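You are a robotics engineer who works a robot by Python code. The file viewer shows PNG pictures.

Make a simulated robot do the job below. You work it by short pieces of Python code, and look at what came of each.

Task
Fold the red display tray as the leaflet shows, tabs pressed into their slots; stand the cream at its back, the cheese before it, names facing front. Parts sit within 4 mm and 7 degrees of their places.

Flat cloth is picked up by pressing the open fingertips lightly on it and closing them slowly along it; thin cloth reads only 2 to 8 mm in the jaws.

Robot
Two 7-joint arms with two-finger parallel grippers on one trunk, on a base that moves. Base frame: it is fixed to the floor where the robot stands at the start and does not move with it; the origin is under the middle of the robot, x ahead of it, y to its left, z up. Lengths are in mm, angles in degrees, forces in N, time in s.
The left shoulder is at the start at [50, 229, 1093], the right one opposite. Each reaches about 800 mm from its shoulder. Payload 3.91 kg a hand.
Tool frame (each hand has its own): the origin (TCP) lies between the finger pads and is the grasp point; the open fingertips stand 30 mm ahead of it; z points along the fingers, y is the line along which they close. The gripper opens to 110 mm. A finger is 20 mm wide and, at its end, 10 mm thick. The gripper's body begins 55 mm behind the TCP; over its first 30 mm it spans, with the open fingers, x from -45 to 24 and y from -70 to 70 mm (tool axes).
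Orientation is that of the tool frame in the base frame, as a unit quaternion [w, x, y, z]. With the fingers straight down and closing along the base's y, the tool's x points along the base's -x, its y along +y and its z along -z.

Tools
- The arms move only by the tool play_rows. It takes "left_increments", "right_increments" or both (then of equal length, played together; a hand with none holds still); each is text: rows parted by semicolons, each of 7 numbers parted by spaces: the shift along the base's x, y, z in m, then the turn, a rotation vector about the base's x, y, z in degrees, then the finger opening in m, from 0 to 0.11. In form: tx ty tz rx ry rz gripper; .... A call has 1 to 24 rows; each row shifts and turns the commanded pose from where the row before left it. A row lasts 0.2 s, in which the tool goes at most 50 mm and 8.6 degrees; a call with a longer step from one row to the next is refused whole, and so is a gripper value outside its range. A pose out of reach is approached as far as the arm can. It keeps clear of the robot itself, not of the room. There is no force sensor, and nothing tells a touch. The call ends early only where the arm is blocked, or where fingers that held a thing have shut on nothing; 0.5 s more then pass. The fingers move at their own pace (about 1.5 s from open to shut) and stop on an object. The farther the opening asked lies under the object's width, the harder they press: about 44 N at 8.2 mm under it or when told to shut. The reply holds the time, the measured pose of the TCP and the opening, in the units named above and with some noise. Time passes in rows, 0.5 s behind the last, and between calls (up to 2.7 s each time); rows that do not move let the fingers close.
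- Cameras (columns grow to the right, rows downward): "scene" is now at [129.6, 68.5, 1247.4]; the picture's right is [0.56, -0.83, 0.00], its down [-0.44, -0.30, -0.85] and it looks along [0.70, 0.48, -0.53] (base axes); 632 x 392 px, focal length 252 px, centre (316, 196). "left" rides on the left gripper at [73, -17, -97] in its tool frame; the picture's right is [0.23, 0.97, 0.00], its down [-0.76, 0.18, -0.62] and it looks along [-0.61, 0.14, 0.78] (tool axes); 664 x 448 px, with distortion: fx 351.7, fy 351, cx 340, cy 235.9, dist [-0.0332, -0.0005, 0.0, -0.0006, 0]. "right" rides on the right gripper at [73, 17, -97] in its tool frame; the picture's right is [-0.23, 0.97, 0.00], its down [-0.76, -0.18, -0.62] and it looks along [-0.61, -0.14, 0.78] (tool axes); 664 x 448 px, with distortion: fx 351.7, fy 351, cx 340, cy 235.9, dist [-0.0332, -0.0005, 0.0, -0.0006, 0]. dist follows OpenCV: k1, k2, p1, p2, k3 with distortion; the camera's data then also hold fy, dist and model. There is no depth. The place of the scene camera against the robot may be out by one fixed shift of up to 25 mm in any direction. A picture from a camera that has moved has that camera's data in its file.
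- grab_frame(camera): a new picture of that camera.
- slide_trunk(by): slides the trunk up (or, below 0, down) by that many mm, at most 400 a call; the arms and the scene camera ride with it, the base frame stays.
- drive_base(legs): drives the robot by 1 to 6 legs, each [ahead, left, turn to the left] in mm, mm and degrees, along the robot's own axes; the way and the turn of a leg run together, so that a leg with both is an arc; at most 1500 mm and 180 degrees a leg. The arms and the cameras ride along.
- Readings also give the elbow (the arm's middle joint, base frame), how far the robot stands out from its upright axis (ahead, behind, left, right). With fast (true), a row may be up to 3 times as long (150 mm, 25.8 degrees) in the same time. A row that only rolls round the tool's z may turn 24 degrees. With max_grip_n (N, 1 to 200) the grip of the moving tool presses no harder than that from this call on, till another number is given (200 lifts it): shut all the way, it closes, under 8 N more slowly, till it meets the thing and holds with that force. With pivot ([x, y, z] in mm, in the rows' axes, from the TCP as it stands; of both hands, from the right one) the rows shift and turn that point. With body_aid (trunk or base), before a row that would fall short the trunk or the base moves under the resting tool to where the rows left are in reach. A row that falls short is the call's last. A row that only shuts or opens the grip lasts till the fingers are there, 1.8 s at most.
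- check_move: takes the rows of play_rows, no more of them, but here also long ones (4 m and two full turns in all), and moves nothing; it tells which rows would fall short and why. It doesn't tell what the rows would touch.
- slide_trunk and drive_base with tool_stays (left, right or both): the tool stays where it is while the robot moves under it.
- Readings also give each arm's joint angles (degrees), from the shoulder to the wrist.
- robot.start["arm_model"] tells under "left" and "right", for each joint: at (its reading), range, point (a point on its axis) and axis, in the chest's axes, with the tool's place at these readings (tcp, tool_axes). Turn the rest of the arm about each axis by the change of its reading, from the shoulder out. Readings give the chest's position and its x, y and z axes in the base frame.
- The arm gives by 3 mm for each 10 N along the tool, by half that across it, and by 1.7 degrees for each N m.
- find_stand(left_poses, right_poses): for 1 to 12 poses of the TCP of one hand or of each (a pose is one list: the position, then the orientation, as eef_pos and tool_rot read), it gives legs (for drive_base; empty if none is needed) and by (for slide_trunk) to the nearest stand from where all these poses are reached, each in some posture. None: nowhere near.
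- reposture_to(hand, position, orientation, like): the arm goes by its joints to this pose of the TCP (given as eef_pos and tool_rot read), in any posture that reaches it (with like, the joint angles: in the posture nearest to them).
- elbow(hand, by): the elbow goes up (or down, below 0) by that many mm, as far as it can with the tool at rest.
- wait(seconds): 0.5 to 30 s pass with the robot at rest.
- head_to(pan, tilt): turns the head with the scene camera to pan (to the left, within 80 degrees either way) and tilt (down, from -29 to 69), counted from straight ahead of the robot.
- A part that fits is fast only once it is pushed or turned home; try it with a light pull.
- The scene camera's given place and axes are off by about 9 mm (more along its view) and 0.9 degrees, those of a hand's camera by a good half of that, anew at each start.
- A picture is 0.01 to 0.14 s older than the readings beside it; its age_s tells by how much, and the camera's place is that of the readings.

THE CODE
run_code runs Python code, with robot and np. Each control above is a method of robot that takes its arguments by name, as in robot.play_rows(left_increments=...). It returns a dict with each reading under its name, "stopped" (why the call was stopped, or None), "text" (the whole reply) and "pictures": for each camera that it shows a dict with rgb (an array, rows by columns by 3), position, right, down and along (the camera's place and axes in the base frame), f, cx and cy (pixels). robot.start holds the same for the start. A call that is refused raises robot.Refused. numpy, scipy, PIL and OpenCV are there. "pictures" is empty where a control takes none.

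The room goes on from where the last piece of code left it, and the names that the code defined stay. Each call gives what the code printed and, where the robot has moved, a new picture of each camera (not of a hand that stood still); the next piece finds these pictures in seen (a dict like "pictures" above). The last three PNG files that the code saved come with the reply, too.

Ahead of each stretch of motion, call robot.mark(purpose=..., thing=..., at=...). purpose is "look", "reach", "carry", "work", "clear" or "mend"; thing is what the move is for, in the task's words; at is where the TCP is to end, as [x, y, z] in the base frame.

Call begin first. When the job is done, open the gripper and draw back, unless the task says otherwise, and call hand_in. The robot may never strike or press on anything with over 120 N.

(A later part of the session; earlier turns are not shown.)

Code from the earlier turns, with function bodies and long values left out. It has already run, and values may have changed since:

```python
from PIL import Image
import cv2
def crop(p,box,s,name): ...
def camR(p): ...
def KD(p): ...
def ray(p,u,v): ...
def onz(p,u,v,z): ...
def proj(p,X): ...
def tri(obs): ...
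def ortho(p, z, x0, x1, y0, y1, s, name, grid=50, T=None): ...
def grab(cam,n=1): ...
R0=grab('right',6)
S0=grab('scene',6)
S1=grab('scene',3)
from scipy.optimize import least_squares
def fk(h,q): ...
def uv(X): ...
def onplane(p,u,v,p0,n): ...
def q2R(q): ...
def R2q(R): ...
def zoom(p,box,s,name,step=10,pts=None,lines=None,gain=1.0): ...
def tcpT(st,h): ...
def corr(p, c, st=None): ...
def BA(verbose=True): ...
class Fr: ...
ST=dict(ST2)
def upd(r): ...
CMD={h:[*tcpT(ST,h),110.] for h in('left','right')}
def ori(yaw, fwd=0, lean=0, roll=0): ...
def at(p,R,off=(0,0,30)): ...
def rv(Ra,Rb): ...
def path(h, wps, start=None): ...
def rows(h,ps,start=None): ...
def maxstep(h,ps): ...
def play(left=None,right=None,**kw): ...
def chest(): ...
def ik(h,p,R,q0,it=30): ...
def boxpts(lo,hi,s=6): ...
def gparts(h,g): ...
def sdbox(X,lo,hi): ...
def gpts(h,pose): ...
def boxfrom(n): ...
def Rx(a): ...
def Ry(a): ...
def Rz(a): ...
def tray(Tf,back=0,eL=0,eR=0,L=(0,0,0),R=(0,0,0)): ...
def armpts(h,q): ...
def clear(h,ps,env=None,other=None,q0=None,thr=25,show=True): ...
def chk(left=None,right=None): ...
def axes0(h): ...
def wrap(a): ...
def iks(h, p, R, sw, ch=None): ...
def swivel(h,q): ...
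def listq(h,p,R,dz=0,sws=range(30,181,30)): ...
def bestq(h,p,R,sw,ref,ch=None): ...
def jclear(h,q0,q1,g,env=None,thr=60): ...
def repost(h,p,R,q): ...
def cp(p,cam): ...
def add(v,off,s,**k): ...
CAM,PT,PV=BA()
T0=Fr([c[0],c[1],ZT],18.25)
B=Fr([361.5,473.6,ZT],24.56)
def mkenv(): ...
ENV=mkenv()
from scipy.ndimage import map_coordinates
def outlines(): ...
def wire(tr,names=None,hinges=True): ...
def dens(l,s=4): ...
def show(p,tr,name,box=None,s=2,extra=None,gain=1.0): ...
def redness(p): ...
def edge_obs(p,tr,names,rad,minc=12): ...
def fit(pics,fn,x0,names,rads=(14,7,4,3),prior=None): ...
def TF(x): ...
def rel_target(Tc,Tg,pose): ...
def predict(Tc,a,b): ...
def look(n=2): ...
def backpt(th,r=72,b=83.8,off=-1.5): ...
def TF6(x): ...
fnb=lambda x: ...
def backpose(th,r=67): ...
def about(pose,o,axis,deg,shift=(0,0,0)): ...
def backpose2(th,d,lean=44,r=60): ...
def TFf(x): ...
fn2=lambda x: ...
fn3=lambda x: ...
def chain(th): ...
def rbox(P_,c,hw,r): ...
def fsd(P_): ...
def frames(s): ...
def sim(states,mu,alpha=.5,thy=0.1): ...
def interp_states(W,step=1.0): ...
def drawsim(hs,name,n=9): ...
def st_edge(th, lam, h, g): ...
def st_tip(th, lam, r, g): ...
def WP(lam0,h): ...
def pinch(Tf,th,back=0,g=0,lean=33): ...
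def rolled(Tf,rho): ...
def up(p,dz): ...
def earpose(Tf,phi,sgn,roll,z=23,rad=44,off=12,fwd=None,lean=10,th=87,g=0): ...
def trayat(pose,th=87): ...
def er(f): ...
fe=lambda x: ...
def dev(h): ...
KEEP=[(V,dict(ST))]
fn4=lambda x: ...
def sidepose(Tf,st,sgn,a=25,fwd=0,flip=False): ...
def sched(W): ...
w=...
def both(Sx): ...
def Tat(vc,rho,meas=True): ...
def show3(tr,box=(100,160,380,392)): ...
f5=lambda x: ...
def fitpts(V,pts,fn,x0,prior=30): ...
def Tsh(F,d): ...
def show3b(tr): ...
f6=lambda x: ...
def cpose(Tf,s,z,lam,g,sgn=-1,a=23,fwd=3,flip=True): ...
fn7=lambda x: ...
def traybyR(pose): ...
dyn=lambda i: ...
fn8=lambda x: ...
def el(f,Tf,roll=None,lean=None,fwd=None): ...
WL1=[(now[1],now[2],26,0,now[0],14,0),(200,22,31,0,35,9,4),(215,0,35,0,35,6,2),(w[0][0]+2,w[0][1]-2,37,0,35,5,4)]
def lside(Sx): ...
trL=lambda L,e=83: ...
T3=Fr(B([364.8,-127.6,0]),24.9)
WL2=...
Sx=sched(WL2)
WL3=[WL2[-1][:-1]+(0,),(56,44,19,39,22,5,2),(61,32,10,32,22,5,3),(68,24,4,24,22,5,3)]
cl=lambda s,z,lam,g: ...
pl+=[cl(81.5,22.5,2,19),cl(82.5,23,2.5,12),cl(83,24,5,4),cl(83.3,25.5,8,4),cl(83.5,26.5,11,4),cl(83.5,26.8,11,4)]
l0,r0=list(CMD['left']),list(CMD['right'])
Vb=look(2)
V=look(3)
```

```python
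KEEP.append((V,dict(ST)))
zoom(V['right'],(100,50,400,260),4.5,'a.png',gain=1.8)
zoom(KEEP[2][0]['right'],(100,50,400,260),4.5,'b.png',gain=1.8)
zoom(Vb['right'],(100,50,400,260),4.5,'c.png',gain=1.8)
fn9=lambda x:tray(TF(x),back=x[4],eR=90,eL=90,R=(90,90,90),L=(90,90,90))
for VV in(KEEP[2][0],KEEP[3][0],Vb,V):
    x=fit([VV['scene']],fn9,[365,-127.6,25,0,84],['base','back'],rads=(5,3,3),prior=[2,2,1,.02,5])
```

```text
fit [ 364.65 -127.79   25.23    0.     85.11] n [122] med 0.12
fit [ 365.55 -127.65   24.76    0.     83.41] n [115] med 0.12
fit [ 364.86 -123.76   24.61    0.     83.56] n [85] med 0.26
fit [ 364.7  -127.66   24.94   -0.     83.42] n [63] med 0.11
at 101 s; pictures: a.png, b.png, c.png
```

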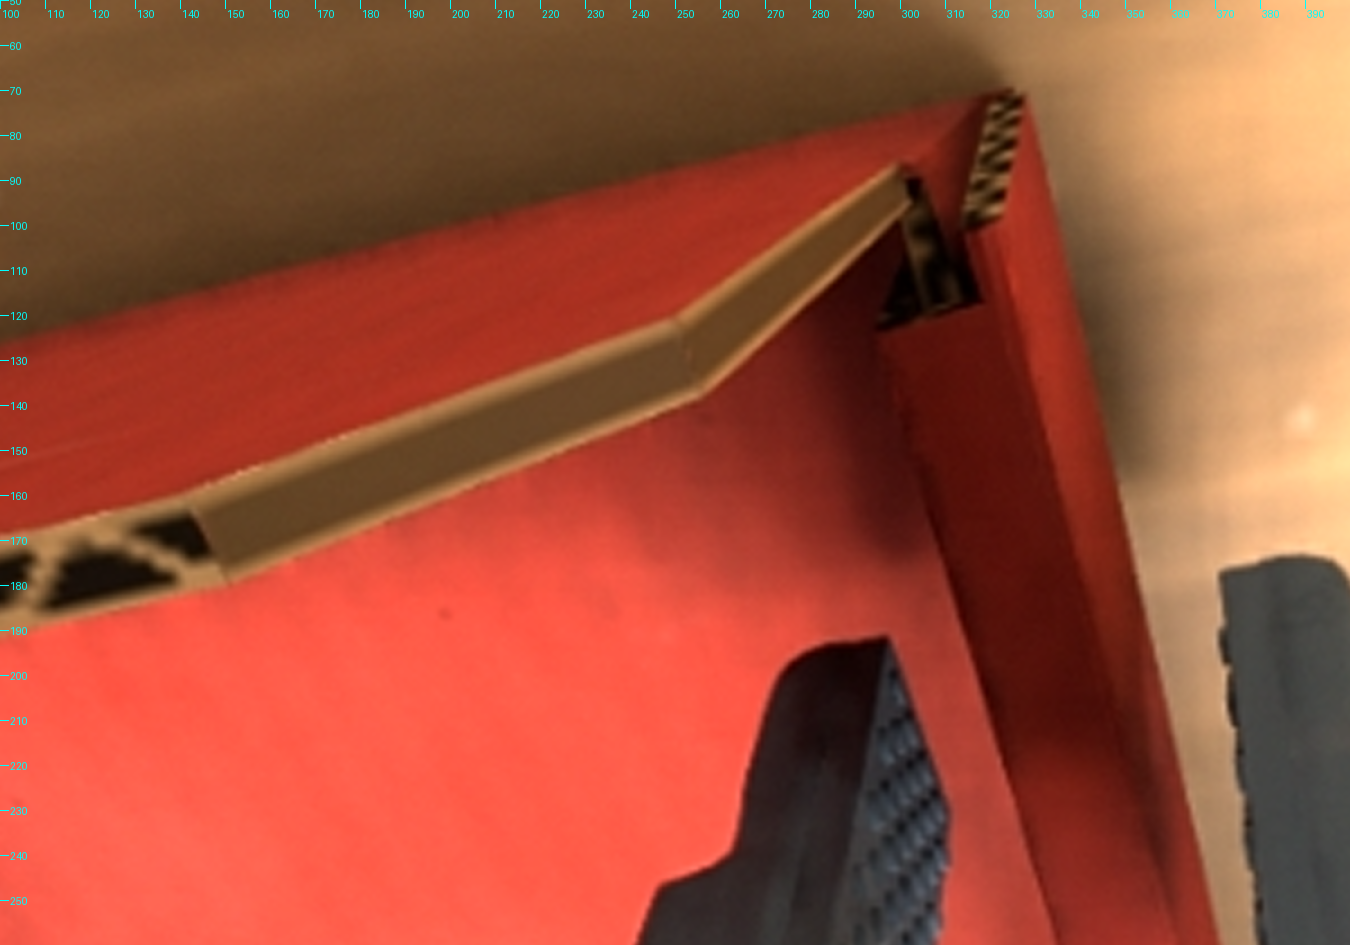

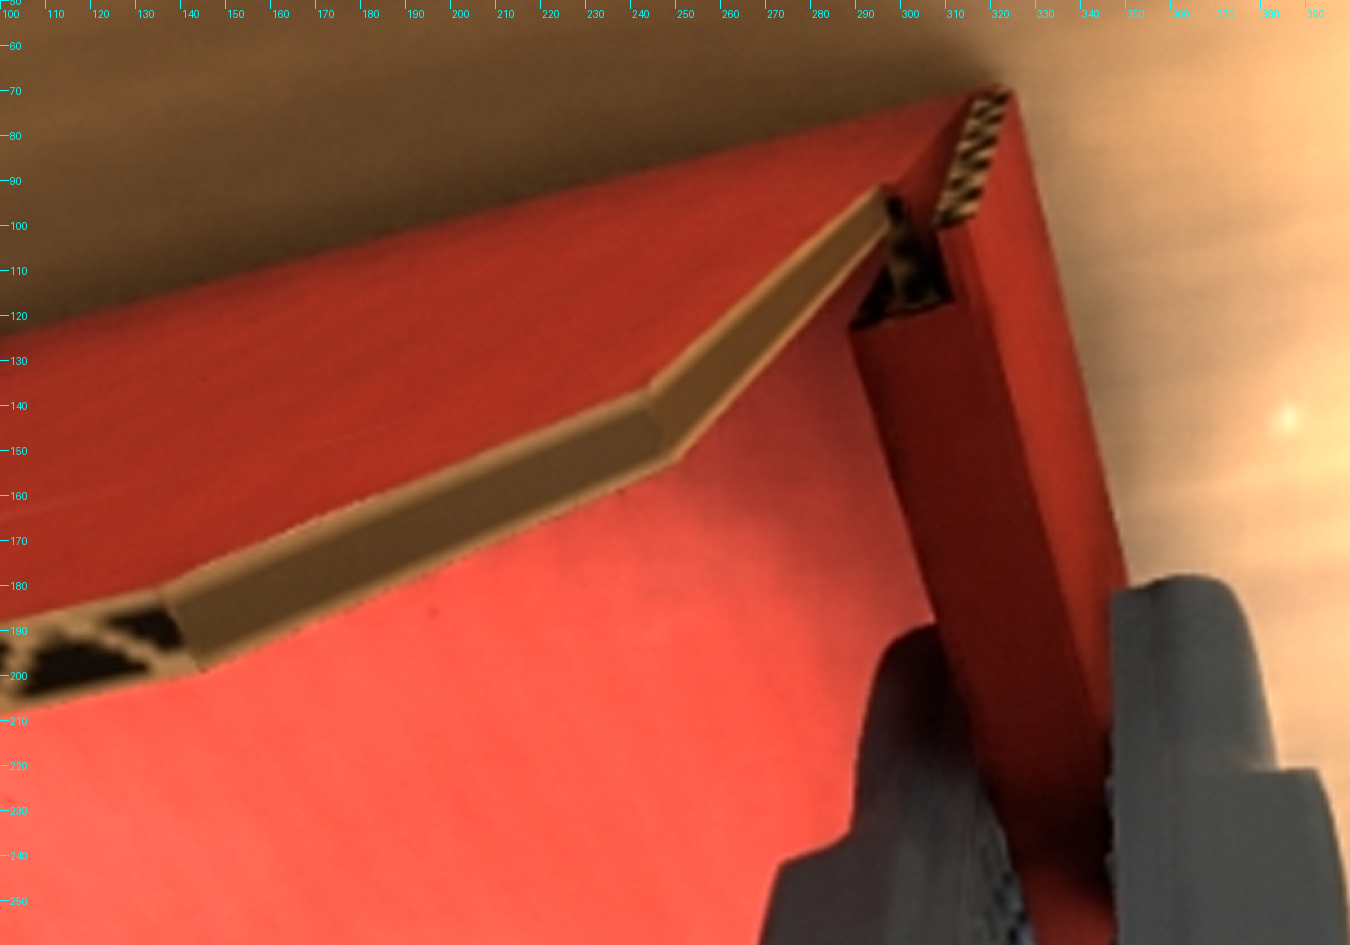

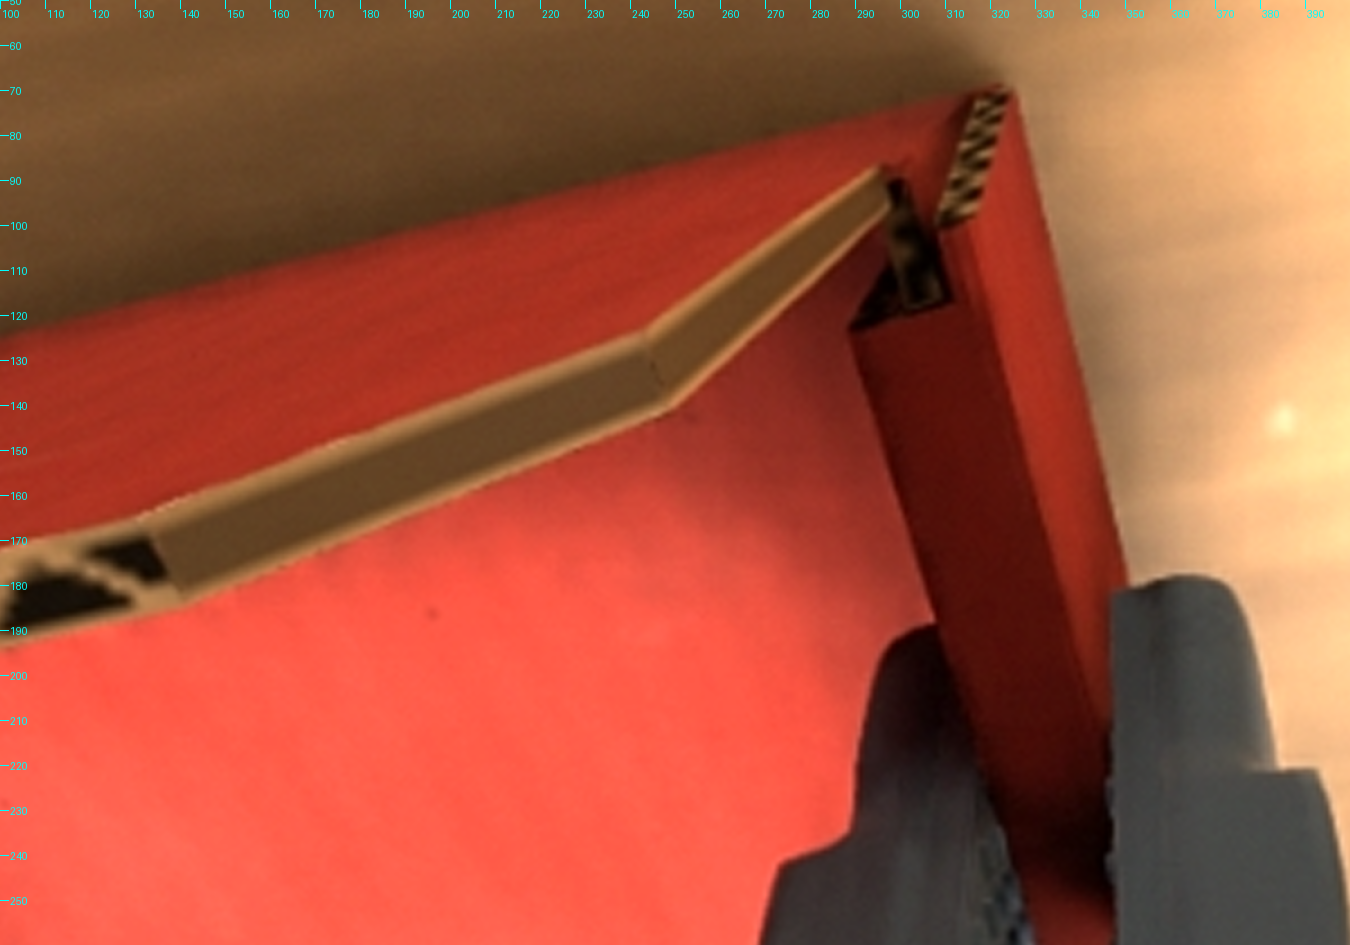

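```python
LP=[(103,-71.7,1.3),(91.5,-83.3,1.3),(103,-71.7,-1.3),(91.5,-83.3,-1.3)]
sets={'held':[(166.5,231),(262,178),(162,215),(256.5,164)],'k2':[(145,199),(250,152),(135.5,180.5),(244,136)],'b':[(140,184),(249,141),(130,165),(243,123)],'now':[(151,179.5),(256.5,138),(141,160),(250.5,120)]}
cam=KEEP[2][0]['right']
def res(x):
    out=[]
    for i,(k,ob) in enumerate(sets.items()):
        sh=x[:3]+(np.array([0,x[7],0]) if k=='now' else 0)
        o,R,_,_=tray(Tsh(T3,sh),back=x[3+i])['back']; out.append((proj(cam,[o+R@l for l in LP])-np.array(ob)).ravel())
    return np.r_[np.concatenate(out),(x[3]-89.5)/.1,x[:3]/2]
s=least_squares(res,[0,0,0,89.5,85,83.5,83,0]); print(s.x,np.round(s.fun,1))
for k,VV in(('k2',KEEP[2][0]),('now',V)):
    x=fit([VV['right']],fn9,[365,-127.6,25,0,84],['base'],rads=(4,3),prior=[2,2,1,1,5])
show(V['right'],tray(Tsh(T3,s.x[:3]),back=s.x[6],eR=90,eL=90,R=(89,95,85),L=(89,95,85)),'a.png',gain=1.6)
zoom(V['right'],(0,200,160,410),5.5,'b.png',gain=2); zoom(Vb['right'],(0,200,160,410),5.5,'c.png',gain=2)
```

```text
[ 0.95 -0.71  2.24 89.47 86.46 85.36 85.22 -1.64] [ 0.7  0.3 -0.4  1.2 -4.   0.9 -0.5  0.5  2.6 -1.2  1.1 -0.7  2.2 -0.6
  1.2 -1.1  0.2  0.4 -1.8 -0.6  0.2  0.6 -1.8  0.5 -0.5  0.6  0.4 -1.3
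 -0.3  1.   0.6 -0.5 -0.3  0.5 -0.4  1.1]
fit [ 361.41 -125.46   24.84   -1.14   84.  ] n [48] med 0.11
fit [ 365.25 -127.6    24.76   -0.07   84.  ] n [26] med 0.06
at 101 s; pictures: a.png, b.png, c.png
```

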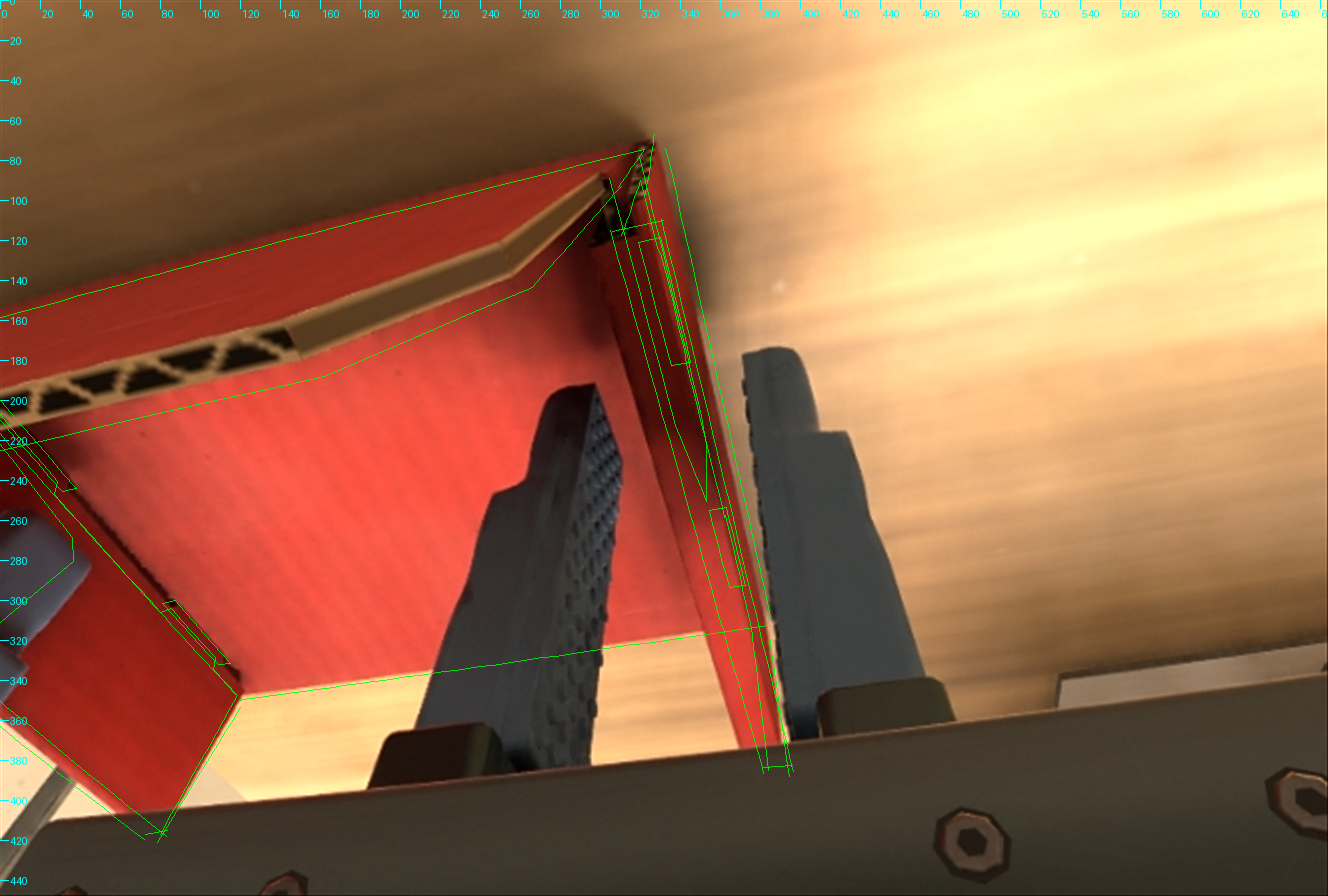

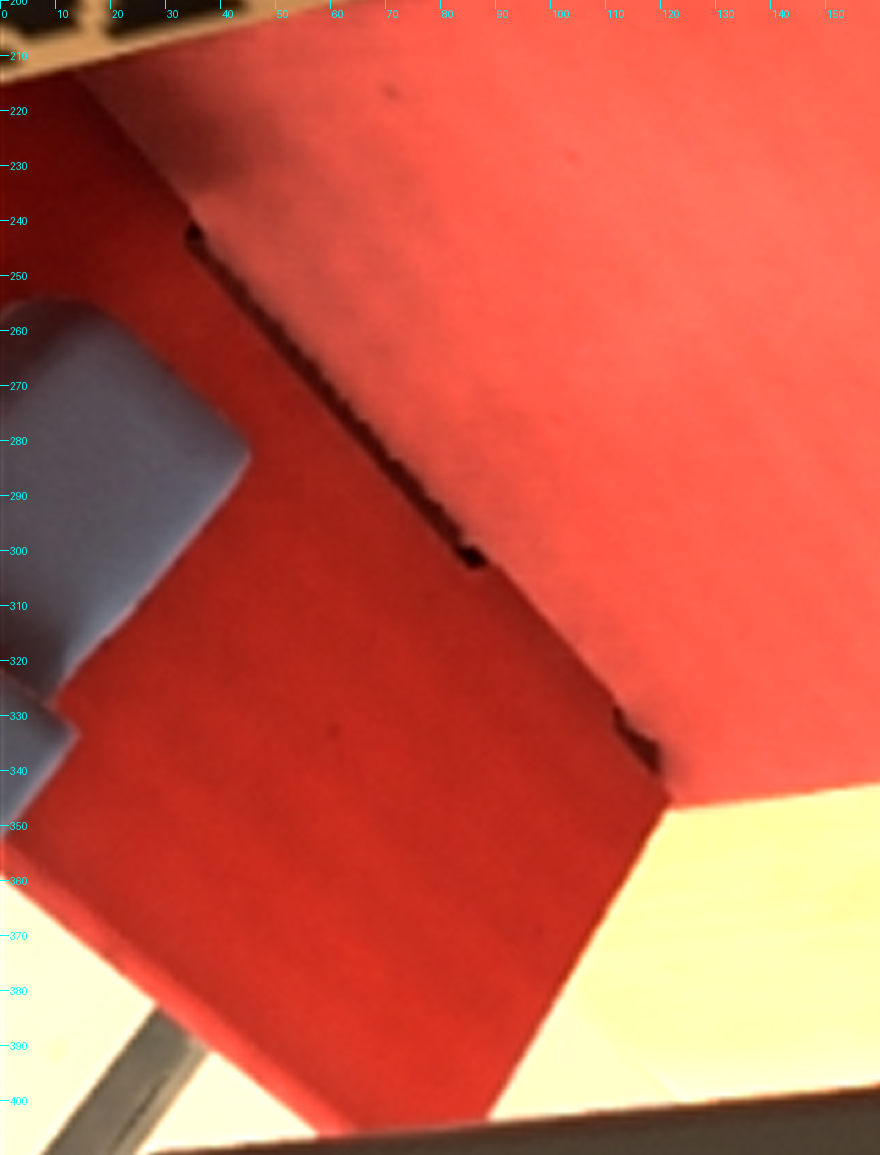

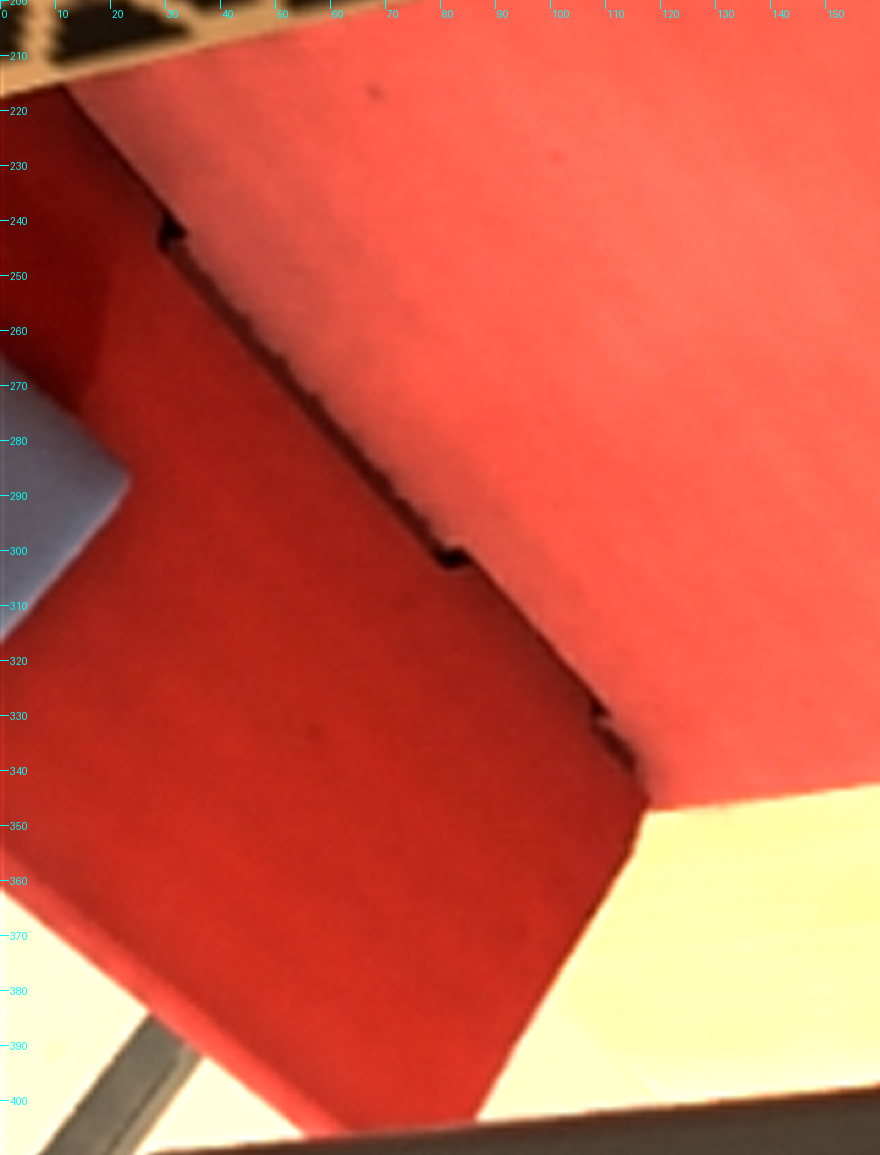

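```python
K_,D_=KD(R0)
und=lambda pts:cv2.undistortPoints(np.array(pts,float).reshape(-1,1,2),K_,D_,P=K_)[:,0]
def edge_line(img,a,b,ch,rad=1.8):
    a=np.array(a,float);b=np.array(b,float); t=(b-a)/np.linalg.norm(b-a); n=np.array([-t[1],t[0]]); P_=[]
    for k in np.linspace(.15,.85,40):
        ss=np.arange(-rad,rad+.01,.1); pts=a+(b-a)*k+ss[:,None]*n; v=map_coordinates(img[...,ch],[pts[:,1],pts[:,0]],order=3)
        mid=(v[:3].mean()+v[-3:].mean())/2; i=np.argmin(np.abs(v-mid)); P_.append(pts[i])
    return np.array(P_)
def quad(img,C,ch,undf):
    C=np.array(C,float)
    for it in range(3):
        Ls=[];Lu=[]
        for i in range(4):
            P_=edge_line(img,C[i],C[(i+1)%4],ch)
            for Q,lst in((P_,Ls),(undf(P_),Lu)):
                c=Q.mean(0); n=np.linalg.svd(Q-c)[2][1]; lst.append([*n,-n@c])
        X=lambda L:np.array([(lambda h:h[:2]/h[2])(np.cross(L[i-1],L[i])) for i in range(4)])
        C=X(Ls)
    return X(Lu)
px=lambda l:[(250+x/8-.5,270+y/8-.5) for x,y in l]
img=R0['rgb']
# order: front-left, front-right, back-right, back-left of the drawing
Qt=quad(img,px([(517,215),(183,393),(256,717),(614,551)]),1,und)
Qy=quad(img,px([(459,287),(251,396),(281,503),(490,393)]),1,und)
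Qw=quad(img,px([(497,441),(292,544),(322,650),(527,549)]),1,und)
H=cv2.getPerspectiveTransform(Qt.astype(np.float32),np.float32([(-68.6,90.7),(-68.6,-90.7),(68.7,-90.7),(68.7,90.7)]))
for n,Q in(('cheese',Qy),('cream',Qw)):
    X=cv2.perspectiveTransform(Q[None].astype(np.float32),H)[0]; print(n,X,'centre',X.mean(0))
def rect(p,Q,name,und_=None):
    im=np.asarray(p['rgb']).astype(np.uint8)
    if und_: im=cv2.undistort(im,K_,D_)
    Hh=cv2.getPerspectiveTransform(np.float32(Q),np.float32([(400-272,320+206),(400+272,320+206),(400+272,320-206),(400-272,320-206)]))
    Image.fromarray(cv2.warpPerspective(im,Hh,(800,640),flags=cv2.INTER_CUBIC)).save(name)
rect(R0,Qt,'a.png',True)
zoom(S0,(500,205,580,270),14,'b.png'); zoom(S1,(440,0,520,30),14,'c.png')
```

```text
cheese [[-53.88  54.6 ]
 [-54.   -55.56]
 [ -9.43 -54.99]
 [ -9.23  54.66]] centre [-31.64  -0.32]
cream [[ 10.23  52.08]
 [ 10.27 -52.48]
 [ 52.48 -53.26]
 [ 52.55  52.26]] centre [31.38 -0.35]
at 101 s; pictures: a.png, b.png, c.png
```

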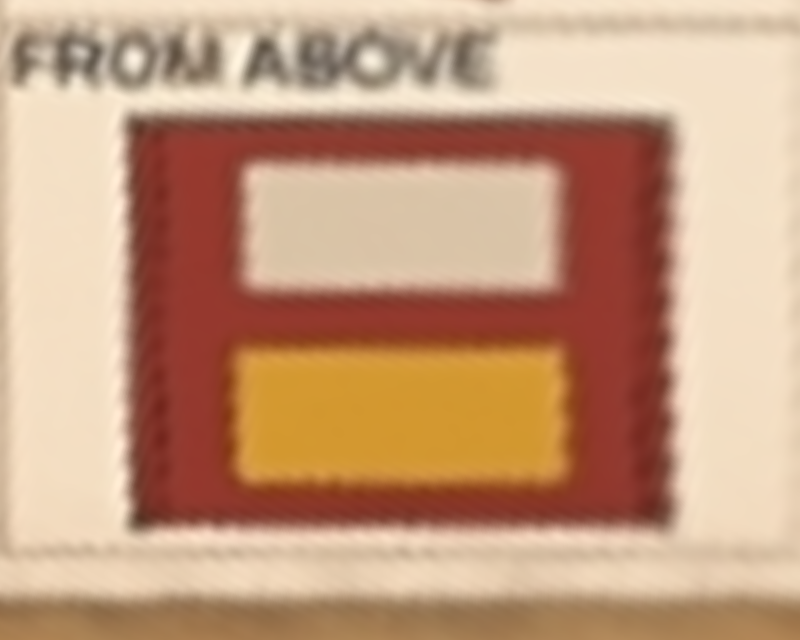

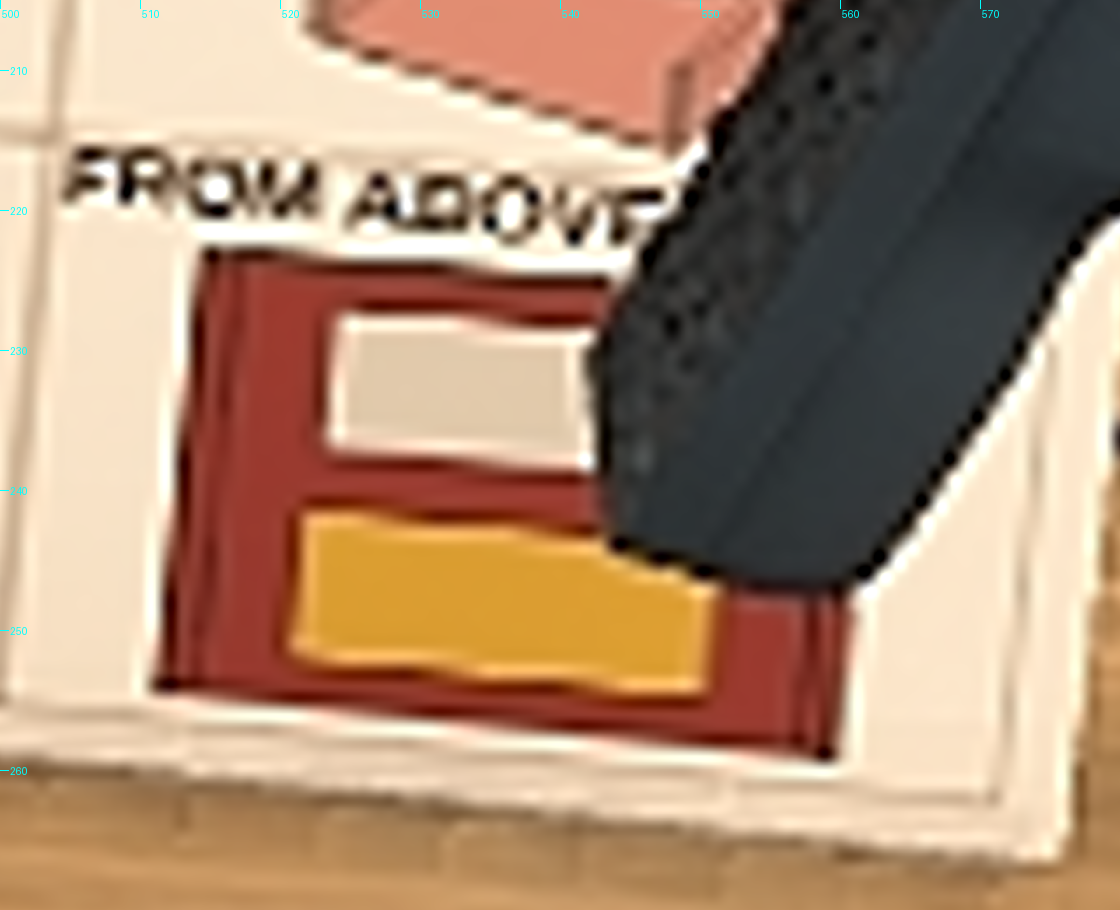

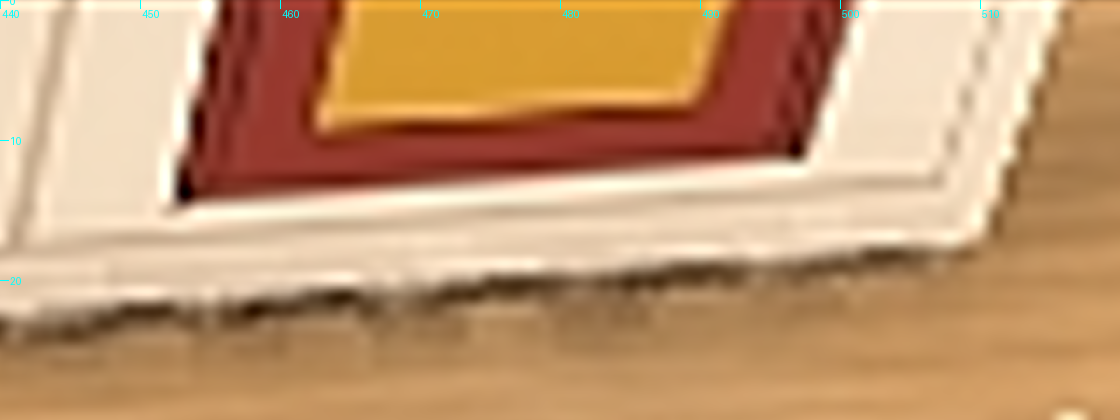

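```python
Rr_=cp(grab('right',8),'right')
def wallview(p,Tf,b,name,gain=2.0,s=9):
    f=lambda P_:Tf(np.c_[P_[:,1],np.full(len(P_),b),P_[:,0]])
    q=dict(p); q['rgb']=np.clip(p['rgb']*gain,0,255); return ortho(q,0,-12,55,-75,75,s,name,grid=5,T=f)
im=wallview(Rr_,T3,79.8,'a.png').astype(float)
zs=np.arange(55,-12,-1/9); as_=np.arange(75,-75,-1/9)
for lo,hi in((-44,-28),(-15,0),(0,15),(28,42)):
    m=(as_>lo)&(as_<hi); k=(zs<10)&(zs>-3); print(lo,hi,np.round(im[:,m,0].mean(1)[k][::4]).astype(int))
print(np.round(zs[k][::4],1))
```

```text
-44 -28 [165 164 162 159 156 153 150 148 146 144 142 141 142 155 187 216 227 228
 230 231 233 234 235 235 236 237 238 239 242 245]
-15 0 [155 153 151 149 148 146 141 127  98  75  67  72  97 133 161 176 187 196
 203 208 212 215 216 217 217 217 219 220 222 225]
0 15 [141 140 139 138 137 136 134 124 100  77  69  72  93 123 146 162 175 185
 192 197 200 202 202 202 202 201 200 201 203 205]
28 42 [ 88  87  86  86  84  83  81  79  77  75  73  71  70  70  73  85  94  97
  99 102 104 107 110 112 114 114 113 112 111 112]
[10.   9.6  9.1  8.7  8.2  7.8  7.3  6.9  6.4  6.   5.6  5.1  4.7  4.2
  3.8  3.3  2.9  2.4  2.   1.6  1.1  0.7  0.2 -0.2 -0.7 -1.1 -1.6 -2.
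 -2.4 -2.9]
at 101 s; pictures: a.png
```

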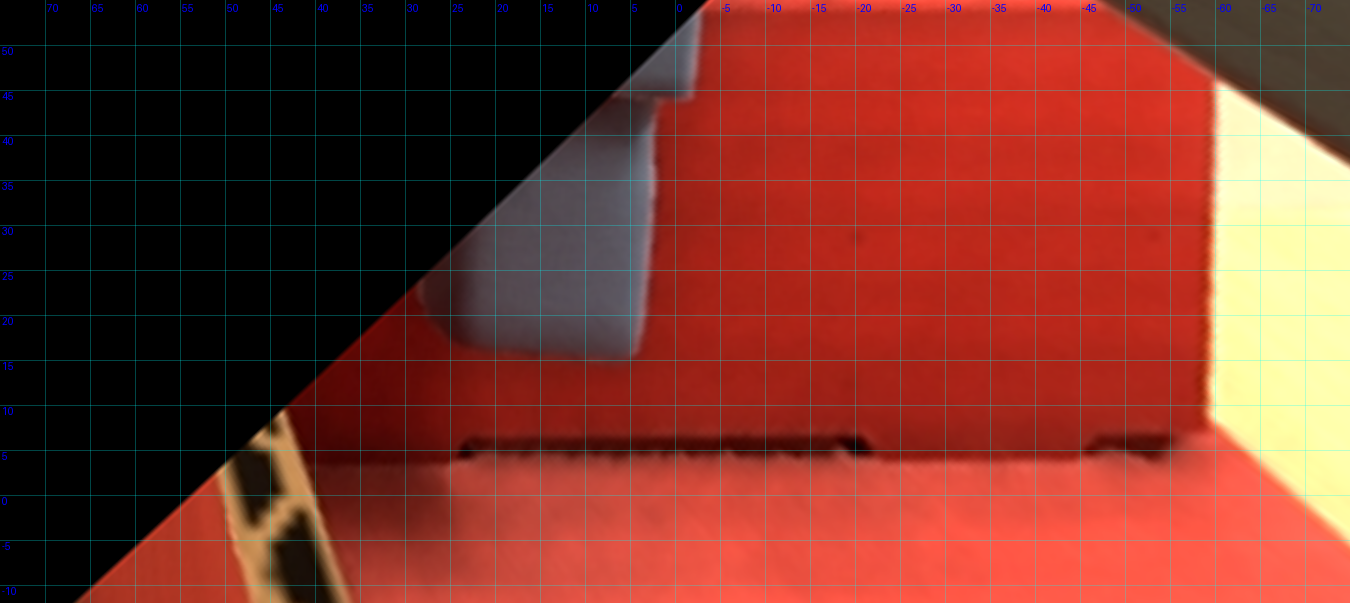

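```python
p=KEEP[0][0]['right']; Tk=TF([296.26,6.85,26.87,0.38])
q=dict(p); q['rgb']=np.clip(p['rgb']*1.5,0,255)
im=ortho(q,2.8,10,75,-200,-75,11,'a.png',grid=5,T=Tk)
p=KEEP[2][0]['left']; Tk=TF([363.16,-128.29,24.96,0.38]); q=dict(p); q['rgb']=np.clip((p['rgb']-[120,0,0])*[2.5,1.5,1.5],0,255)
im=ortho(q,2.8,-10,75,70,200,11,'b.png',grid=5,T=Tk)
for p,Tk,sg in((PV['R3'],T0,-1),(PV['L3'],T0,1),(PV['R3'],T0,1)):
    b0,b1=sorted([sg*70,sg*200]); im=ortho(p,2.8,-15,15,b0,b1,4,None,grid=0,T=Tk).astype(float); bs=np.arange(b1,b0,-1/4); pr_=im[...,0].mean(0)
    from scipy.ndimage import gaussian_filter1d as gf
    d=gf(pr_,3)-gf(pr_,14); print([round(float(bs[m][d[m].argmin()]),1) for m in[(abs(abs(bs)-c)<3.4) for c in(89,137.5,144.5)]],end=' ')
    def edge(a0,a1,c,wd=5):
        im=ortho(p,2.8,a0,a1,b0,b1,10,None,grid=0,T=Tk).astype(float); bs=np.arange(b1,b0,-.1); v=np.clip(im[...,0]-1.45*im[...,1],0,None).mean(0); m=abs(abs(bs)-c)<wd; g=np.abs(np.gradient(gf(v,3))); return round(float(bs[m][g[m].argmax()]),1)
    print('edge',edge(-15,15,190),'tab',edge(-42,-28,192),edge(28,42,192),'slot',edge(28,42,79.6,2),edge(28,42,84.1,2))
```

```text
[-88.8, -136.2, -144.2] edge -189.4 tab -192.4 -192.6 slot -79.4 -82.9
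[86.8, 135.2, 142.8] edge 189.5 tab 192.4 192.5 slot 80.3 83.5
[87.5, 135.5, 142.8] edge 194.9 tab 196.9 187.0 slot 79.4 86.0
at 101 s; pictures: a.png, b.png
```

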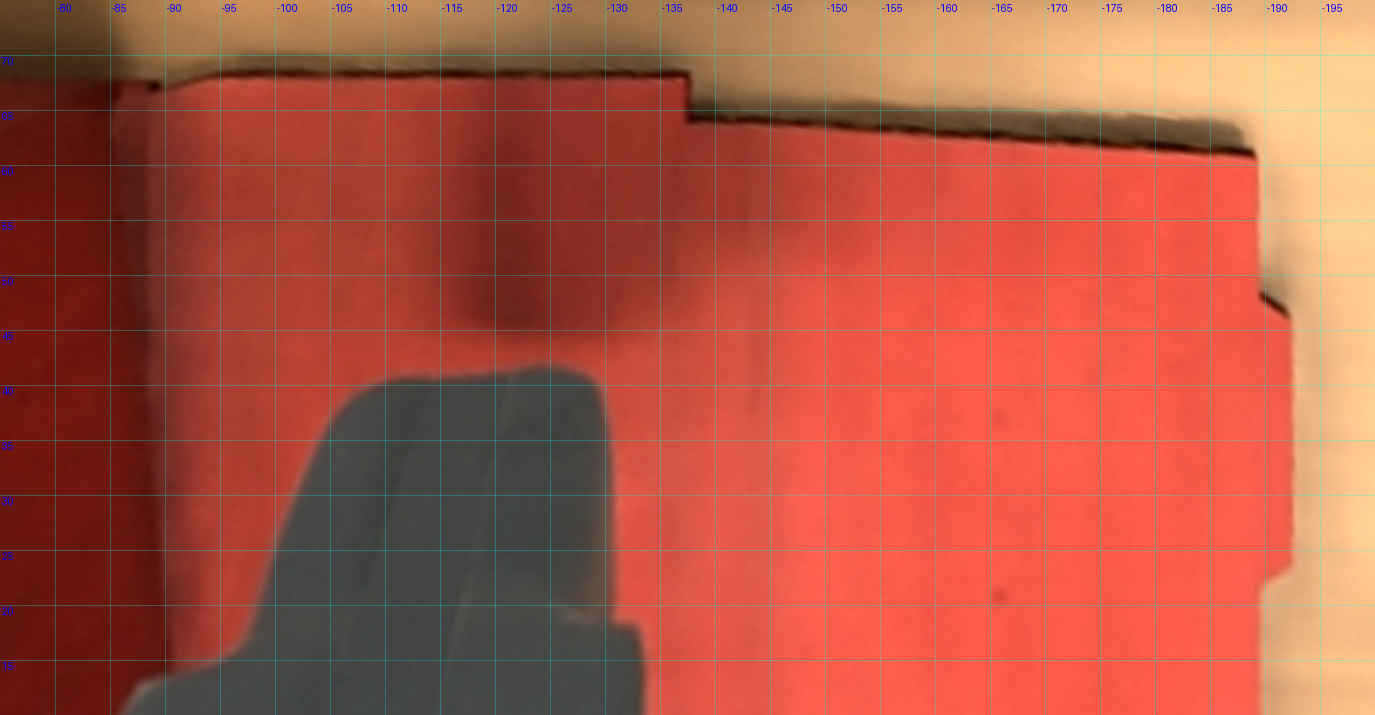

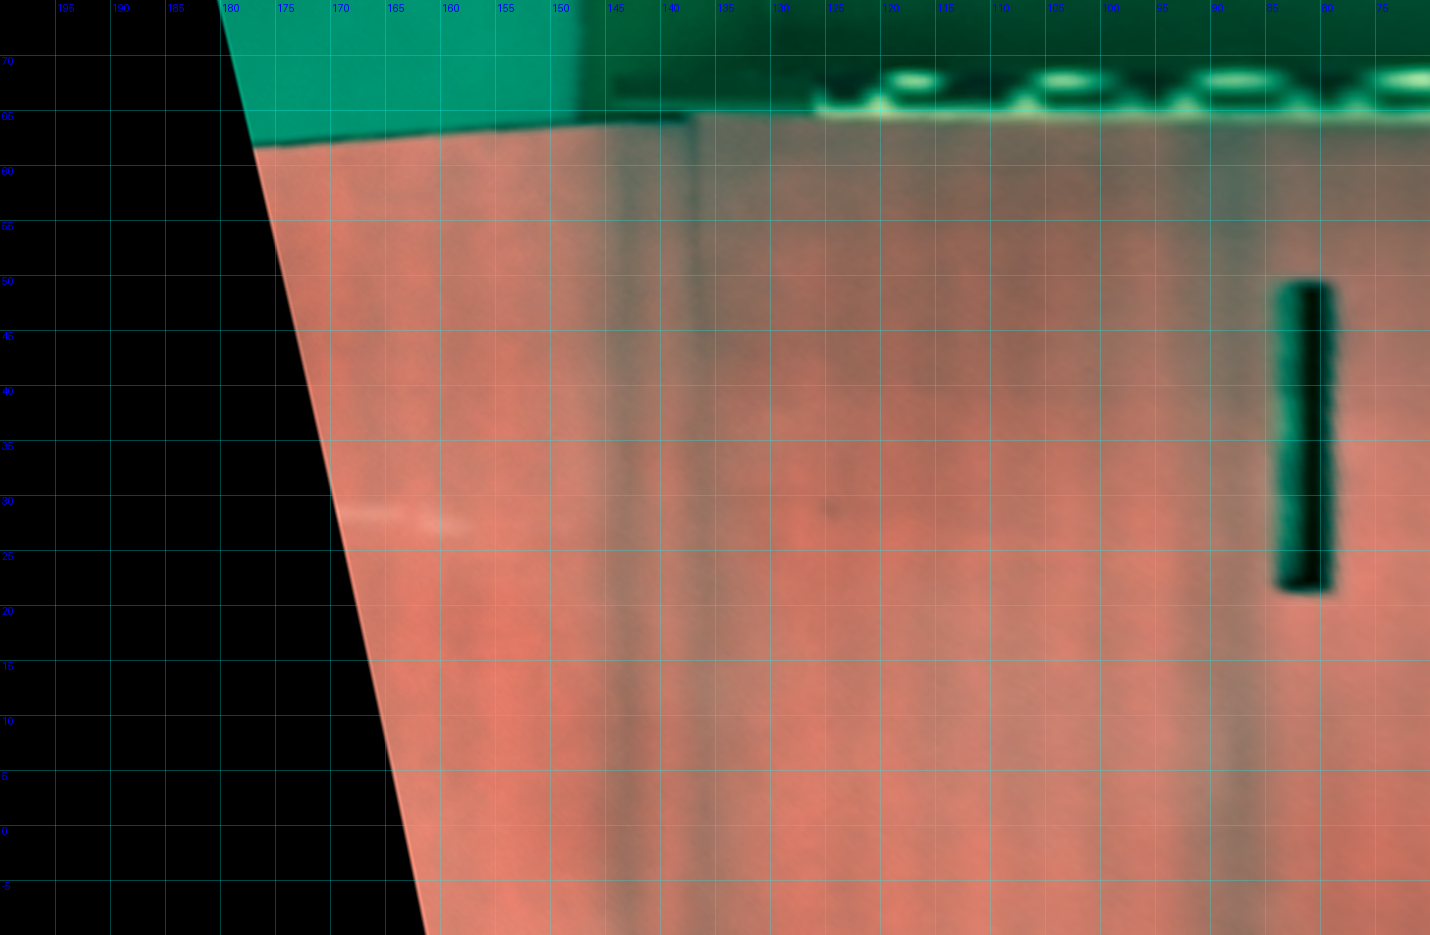

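```python
Lp=lambda z,g,a=22,s=85:cpose(T3,s,z,0,g,1,a,5,False)
Rp_=lambda z,g,a=22,s=85:cpose(T3,s,z,0,g,-1,a,3,True)
print(T3.inv(CMD['right'][0]+30*CMD['right'][1][:,2]),T3.inv(CMD['left'][0]+30*CMD['left'][1][:,2]),rv(CMD['right'][1],Rp_(26,0)[1]))
seq=[(38,26,20),(52,26,17),(60,24,14),(62,0,12),(61,0,12),(57,0,12),(53.5,0,12),(51,0,12),(49,0,12),(47.5,0,12),(46.5,0,12),(46.5,0,12)]
pl=[Lp(*v) for v in seq]; pr=[Rp_(*v,s=84.5) for v in seq]
robot.mark(purpose='work',thing='tabs of the red display tray',at=[float(v) for v in pl[-1][0]])
r=play(left=pl,right=pr)
def gapprof(p,Tf,b,name):
    im=wallview(p,Tf,b,name).astype(float); k=(zs<10)&(zs>-3)
    for lo,hi in((-44,-28),(-15,0),(0,15),(28,42)):
        m=(as_>lo)&(as_<hi); print(lo,hi,np.round(im[:,m,0].mean(1)[k][::4]).astype(int))
V=look(4); gapprof(V['right'],T3,79.8,'a.png'); show(V['right'],None,'b.png',gain=1.5)
```

```text
[ 23.48 -83.33  26.8 ] [22. 86. 26.] [0.   0.   0.19]
left tcp [719.  588.3 923.4] err [-0.06 -1.92  6.01] [-0.04 -0.52 -0.29] gap 0.1 q [65.5, 20.1, -70.6, 81.8, 60.5, -95.2, 80.0] elbow(bench) [286.68 248.64 247.8 ]
right tcp [789.9 435.4 921.1] err [-1.47 -1.52  3.64] [-0.14 -0.2  -0.2 ] gap 0.3 q [94.6, 6.2, -122.8, 54.1, -67.1, 64.6, 18.3] elbow(bench) [  95.54 -281.26  375.6 ]
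t 103.0 chest [199.7, 498.2, 1203.9] [("left joints allow a turn about the tool's z of", [250.0, -120.0]), ("right joints allow a turn about the tool's z of", [160.0, -190.0])]
-44 -28 [175 173 171 168 165 162 160 157 155 154 153 152 154 167 195 224 239 243
 243 244 245 246 247 248 248 249 249 250 251 252]
-15 0 [171 170 168 166 164 162 158 146 125 105  96  99 116 143 169 187 199 209
 217 223 229 233 236 237 239 240 240 241 243 244]
0 15 [165 163 161 159 157 154 150 140 119  98  87  87 102 131 159 178 192 203
 211 217 222 226 229 231 233 234 235 235 236 238]
28 42 [149 148 146 144 142 140 137 134 131 128 126 124 122 121 130 156 182 192
 194 195 198 200 201 203 204 205 206 208 209 209]
at 103 s; pictures: scene, right, left, a.png, b.png
```

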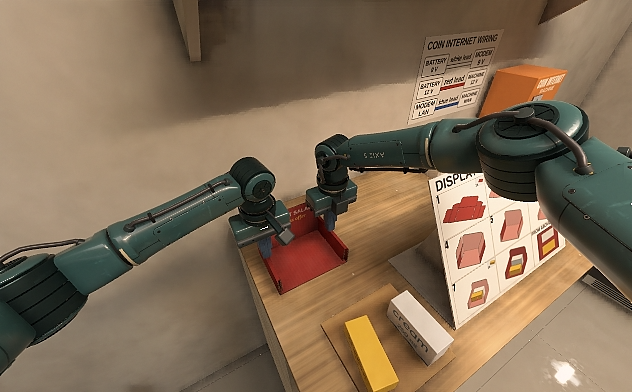

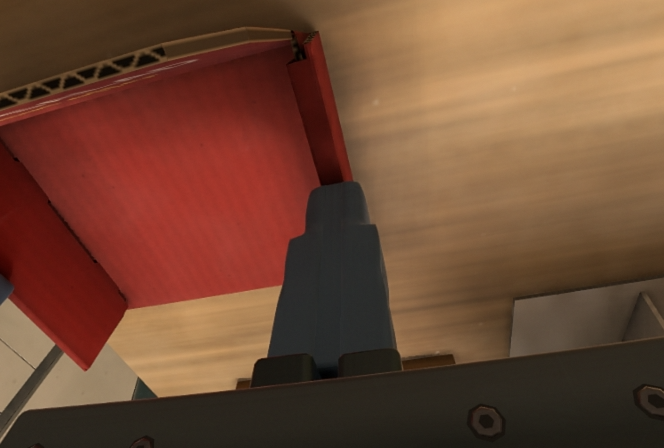

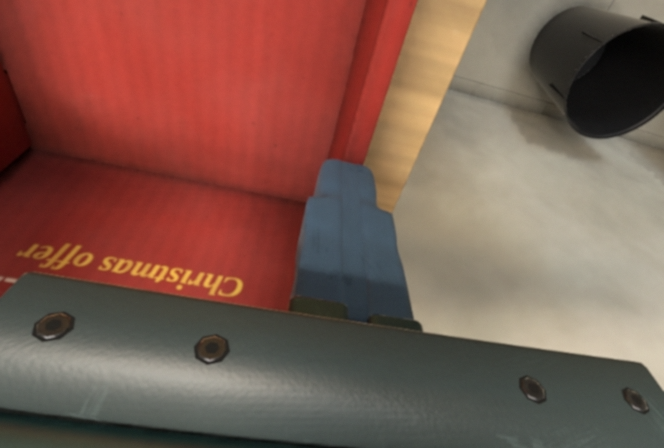

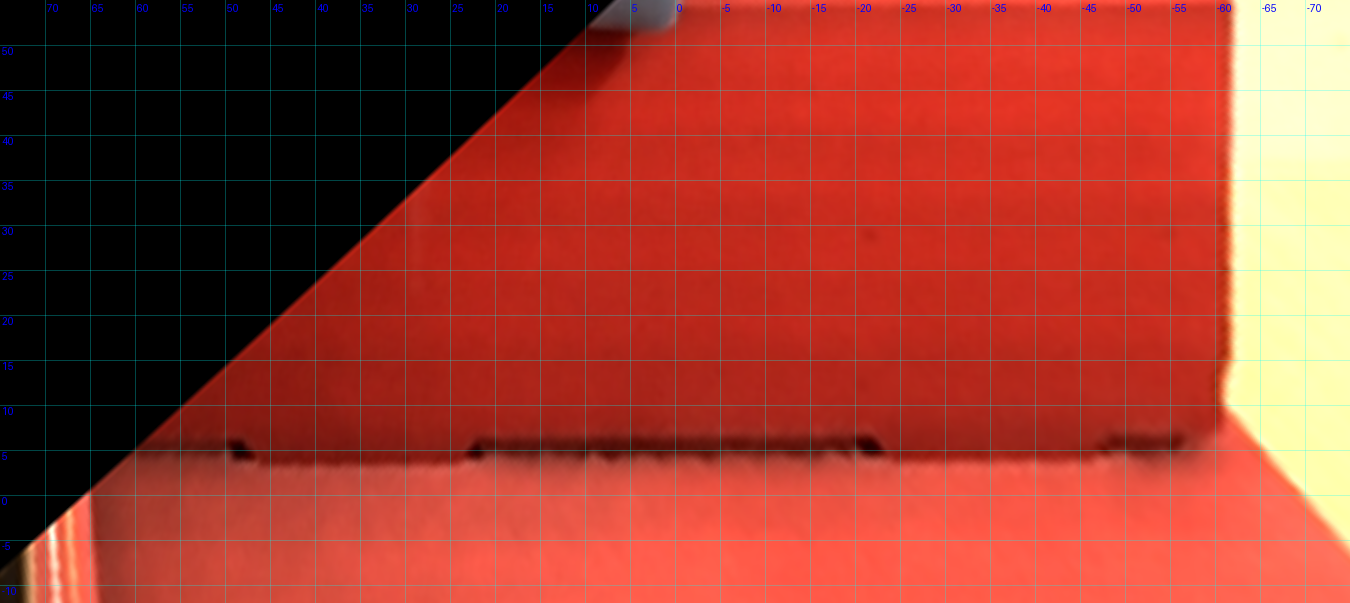

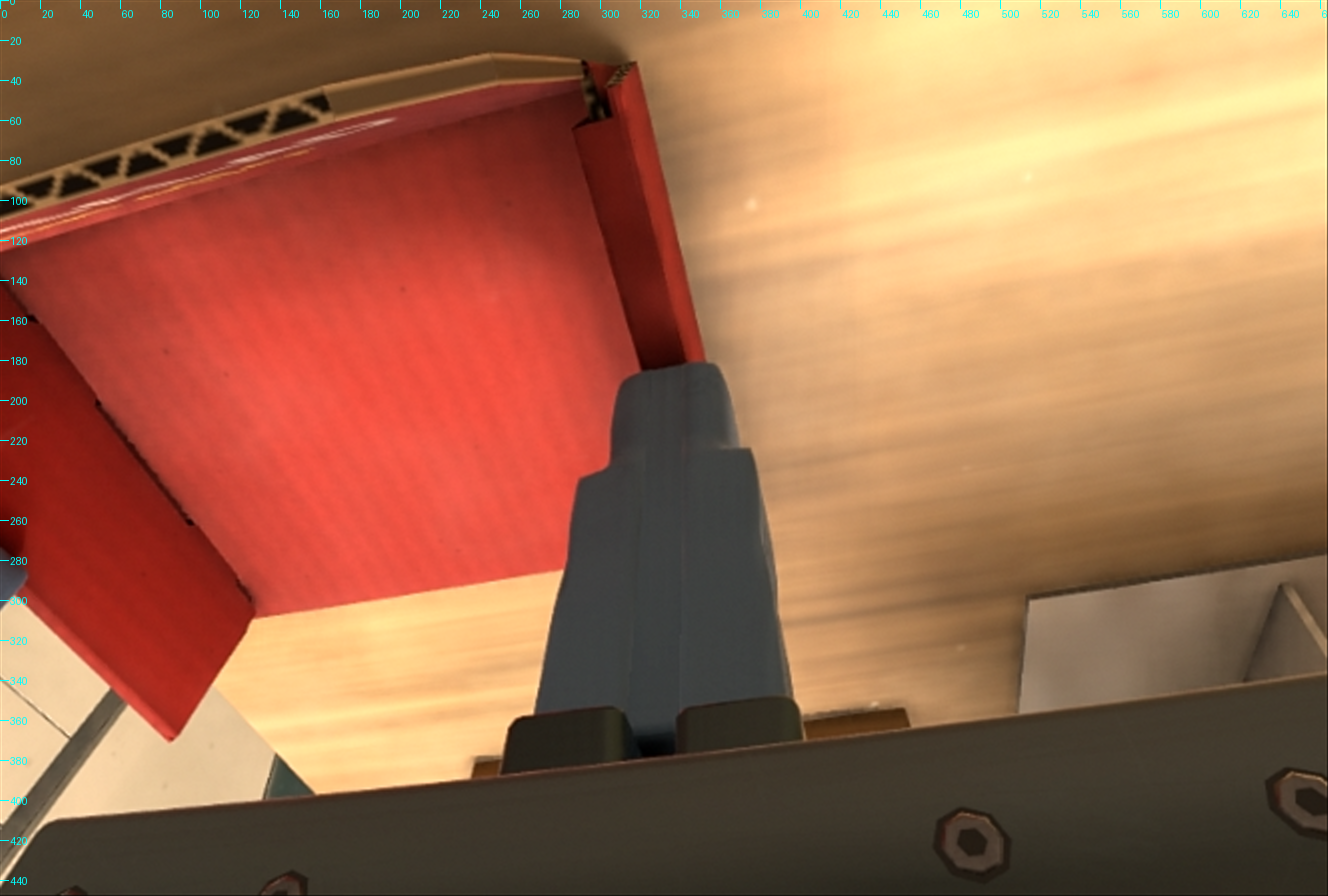

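```python
import inspect
V=look(3)
from PIL import Image
for k in V:
    Image.fromarray(V[k]['rgb'].astype(np.uint8)).save(k+'.png')
print(dev('left'),dev('right'))
```

```text
(np.float64(6.31416990898902), np.float64(0.5981337779274377)) (np.float64(4.209799536824201), np.float64(0.31370202916574397))
at 103 s; pictures: left.png, right.png, scene.png
```

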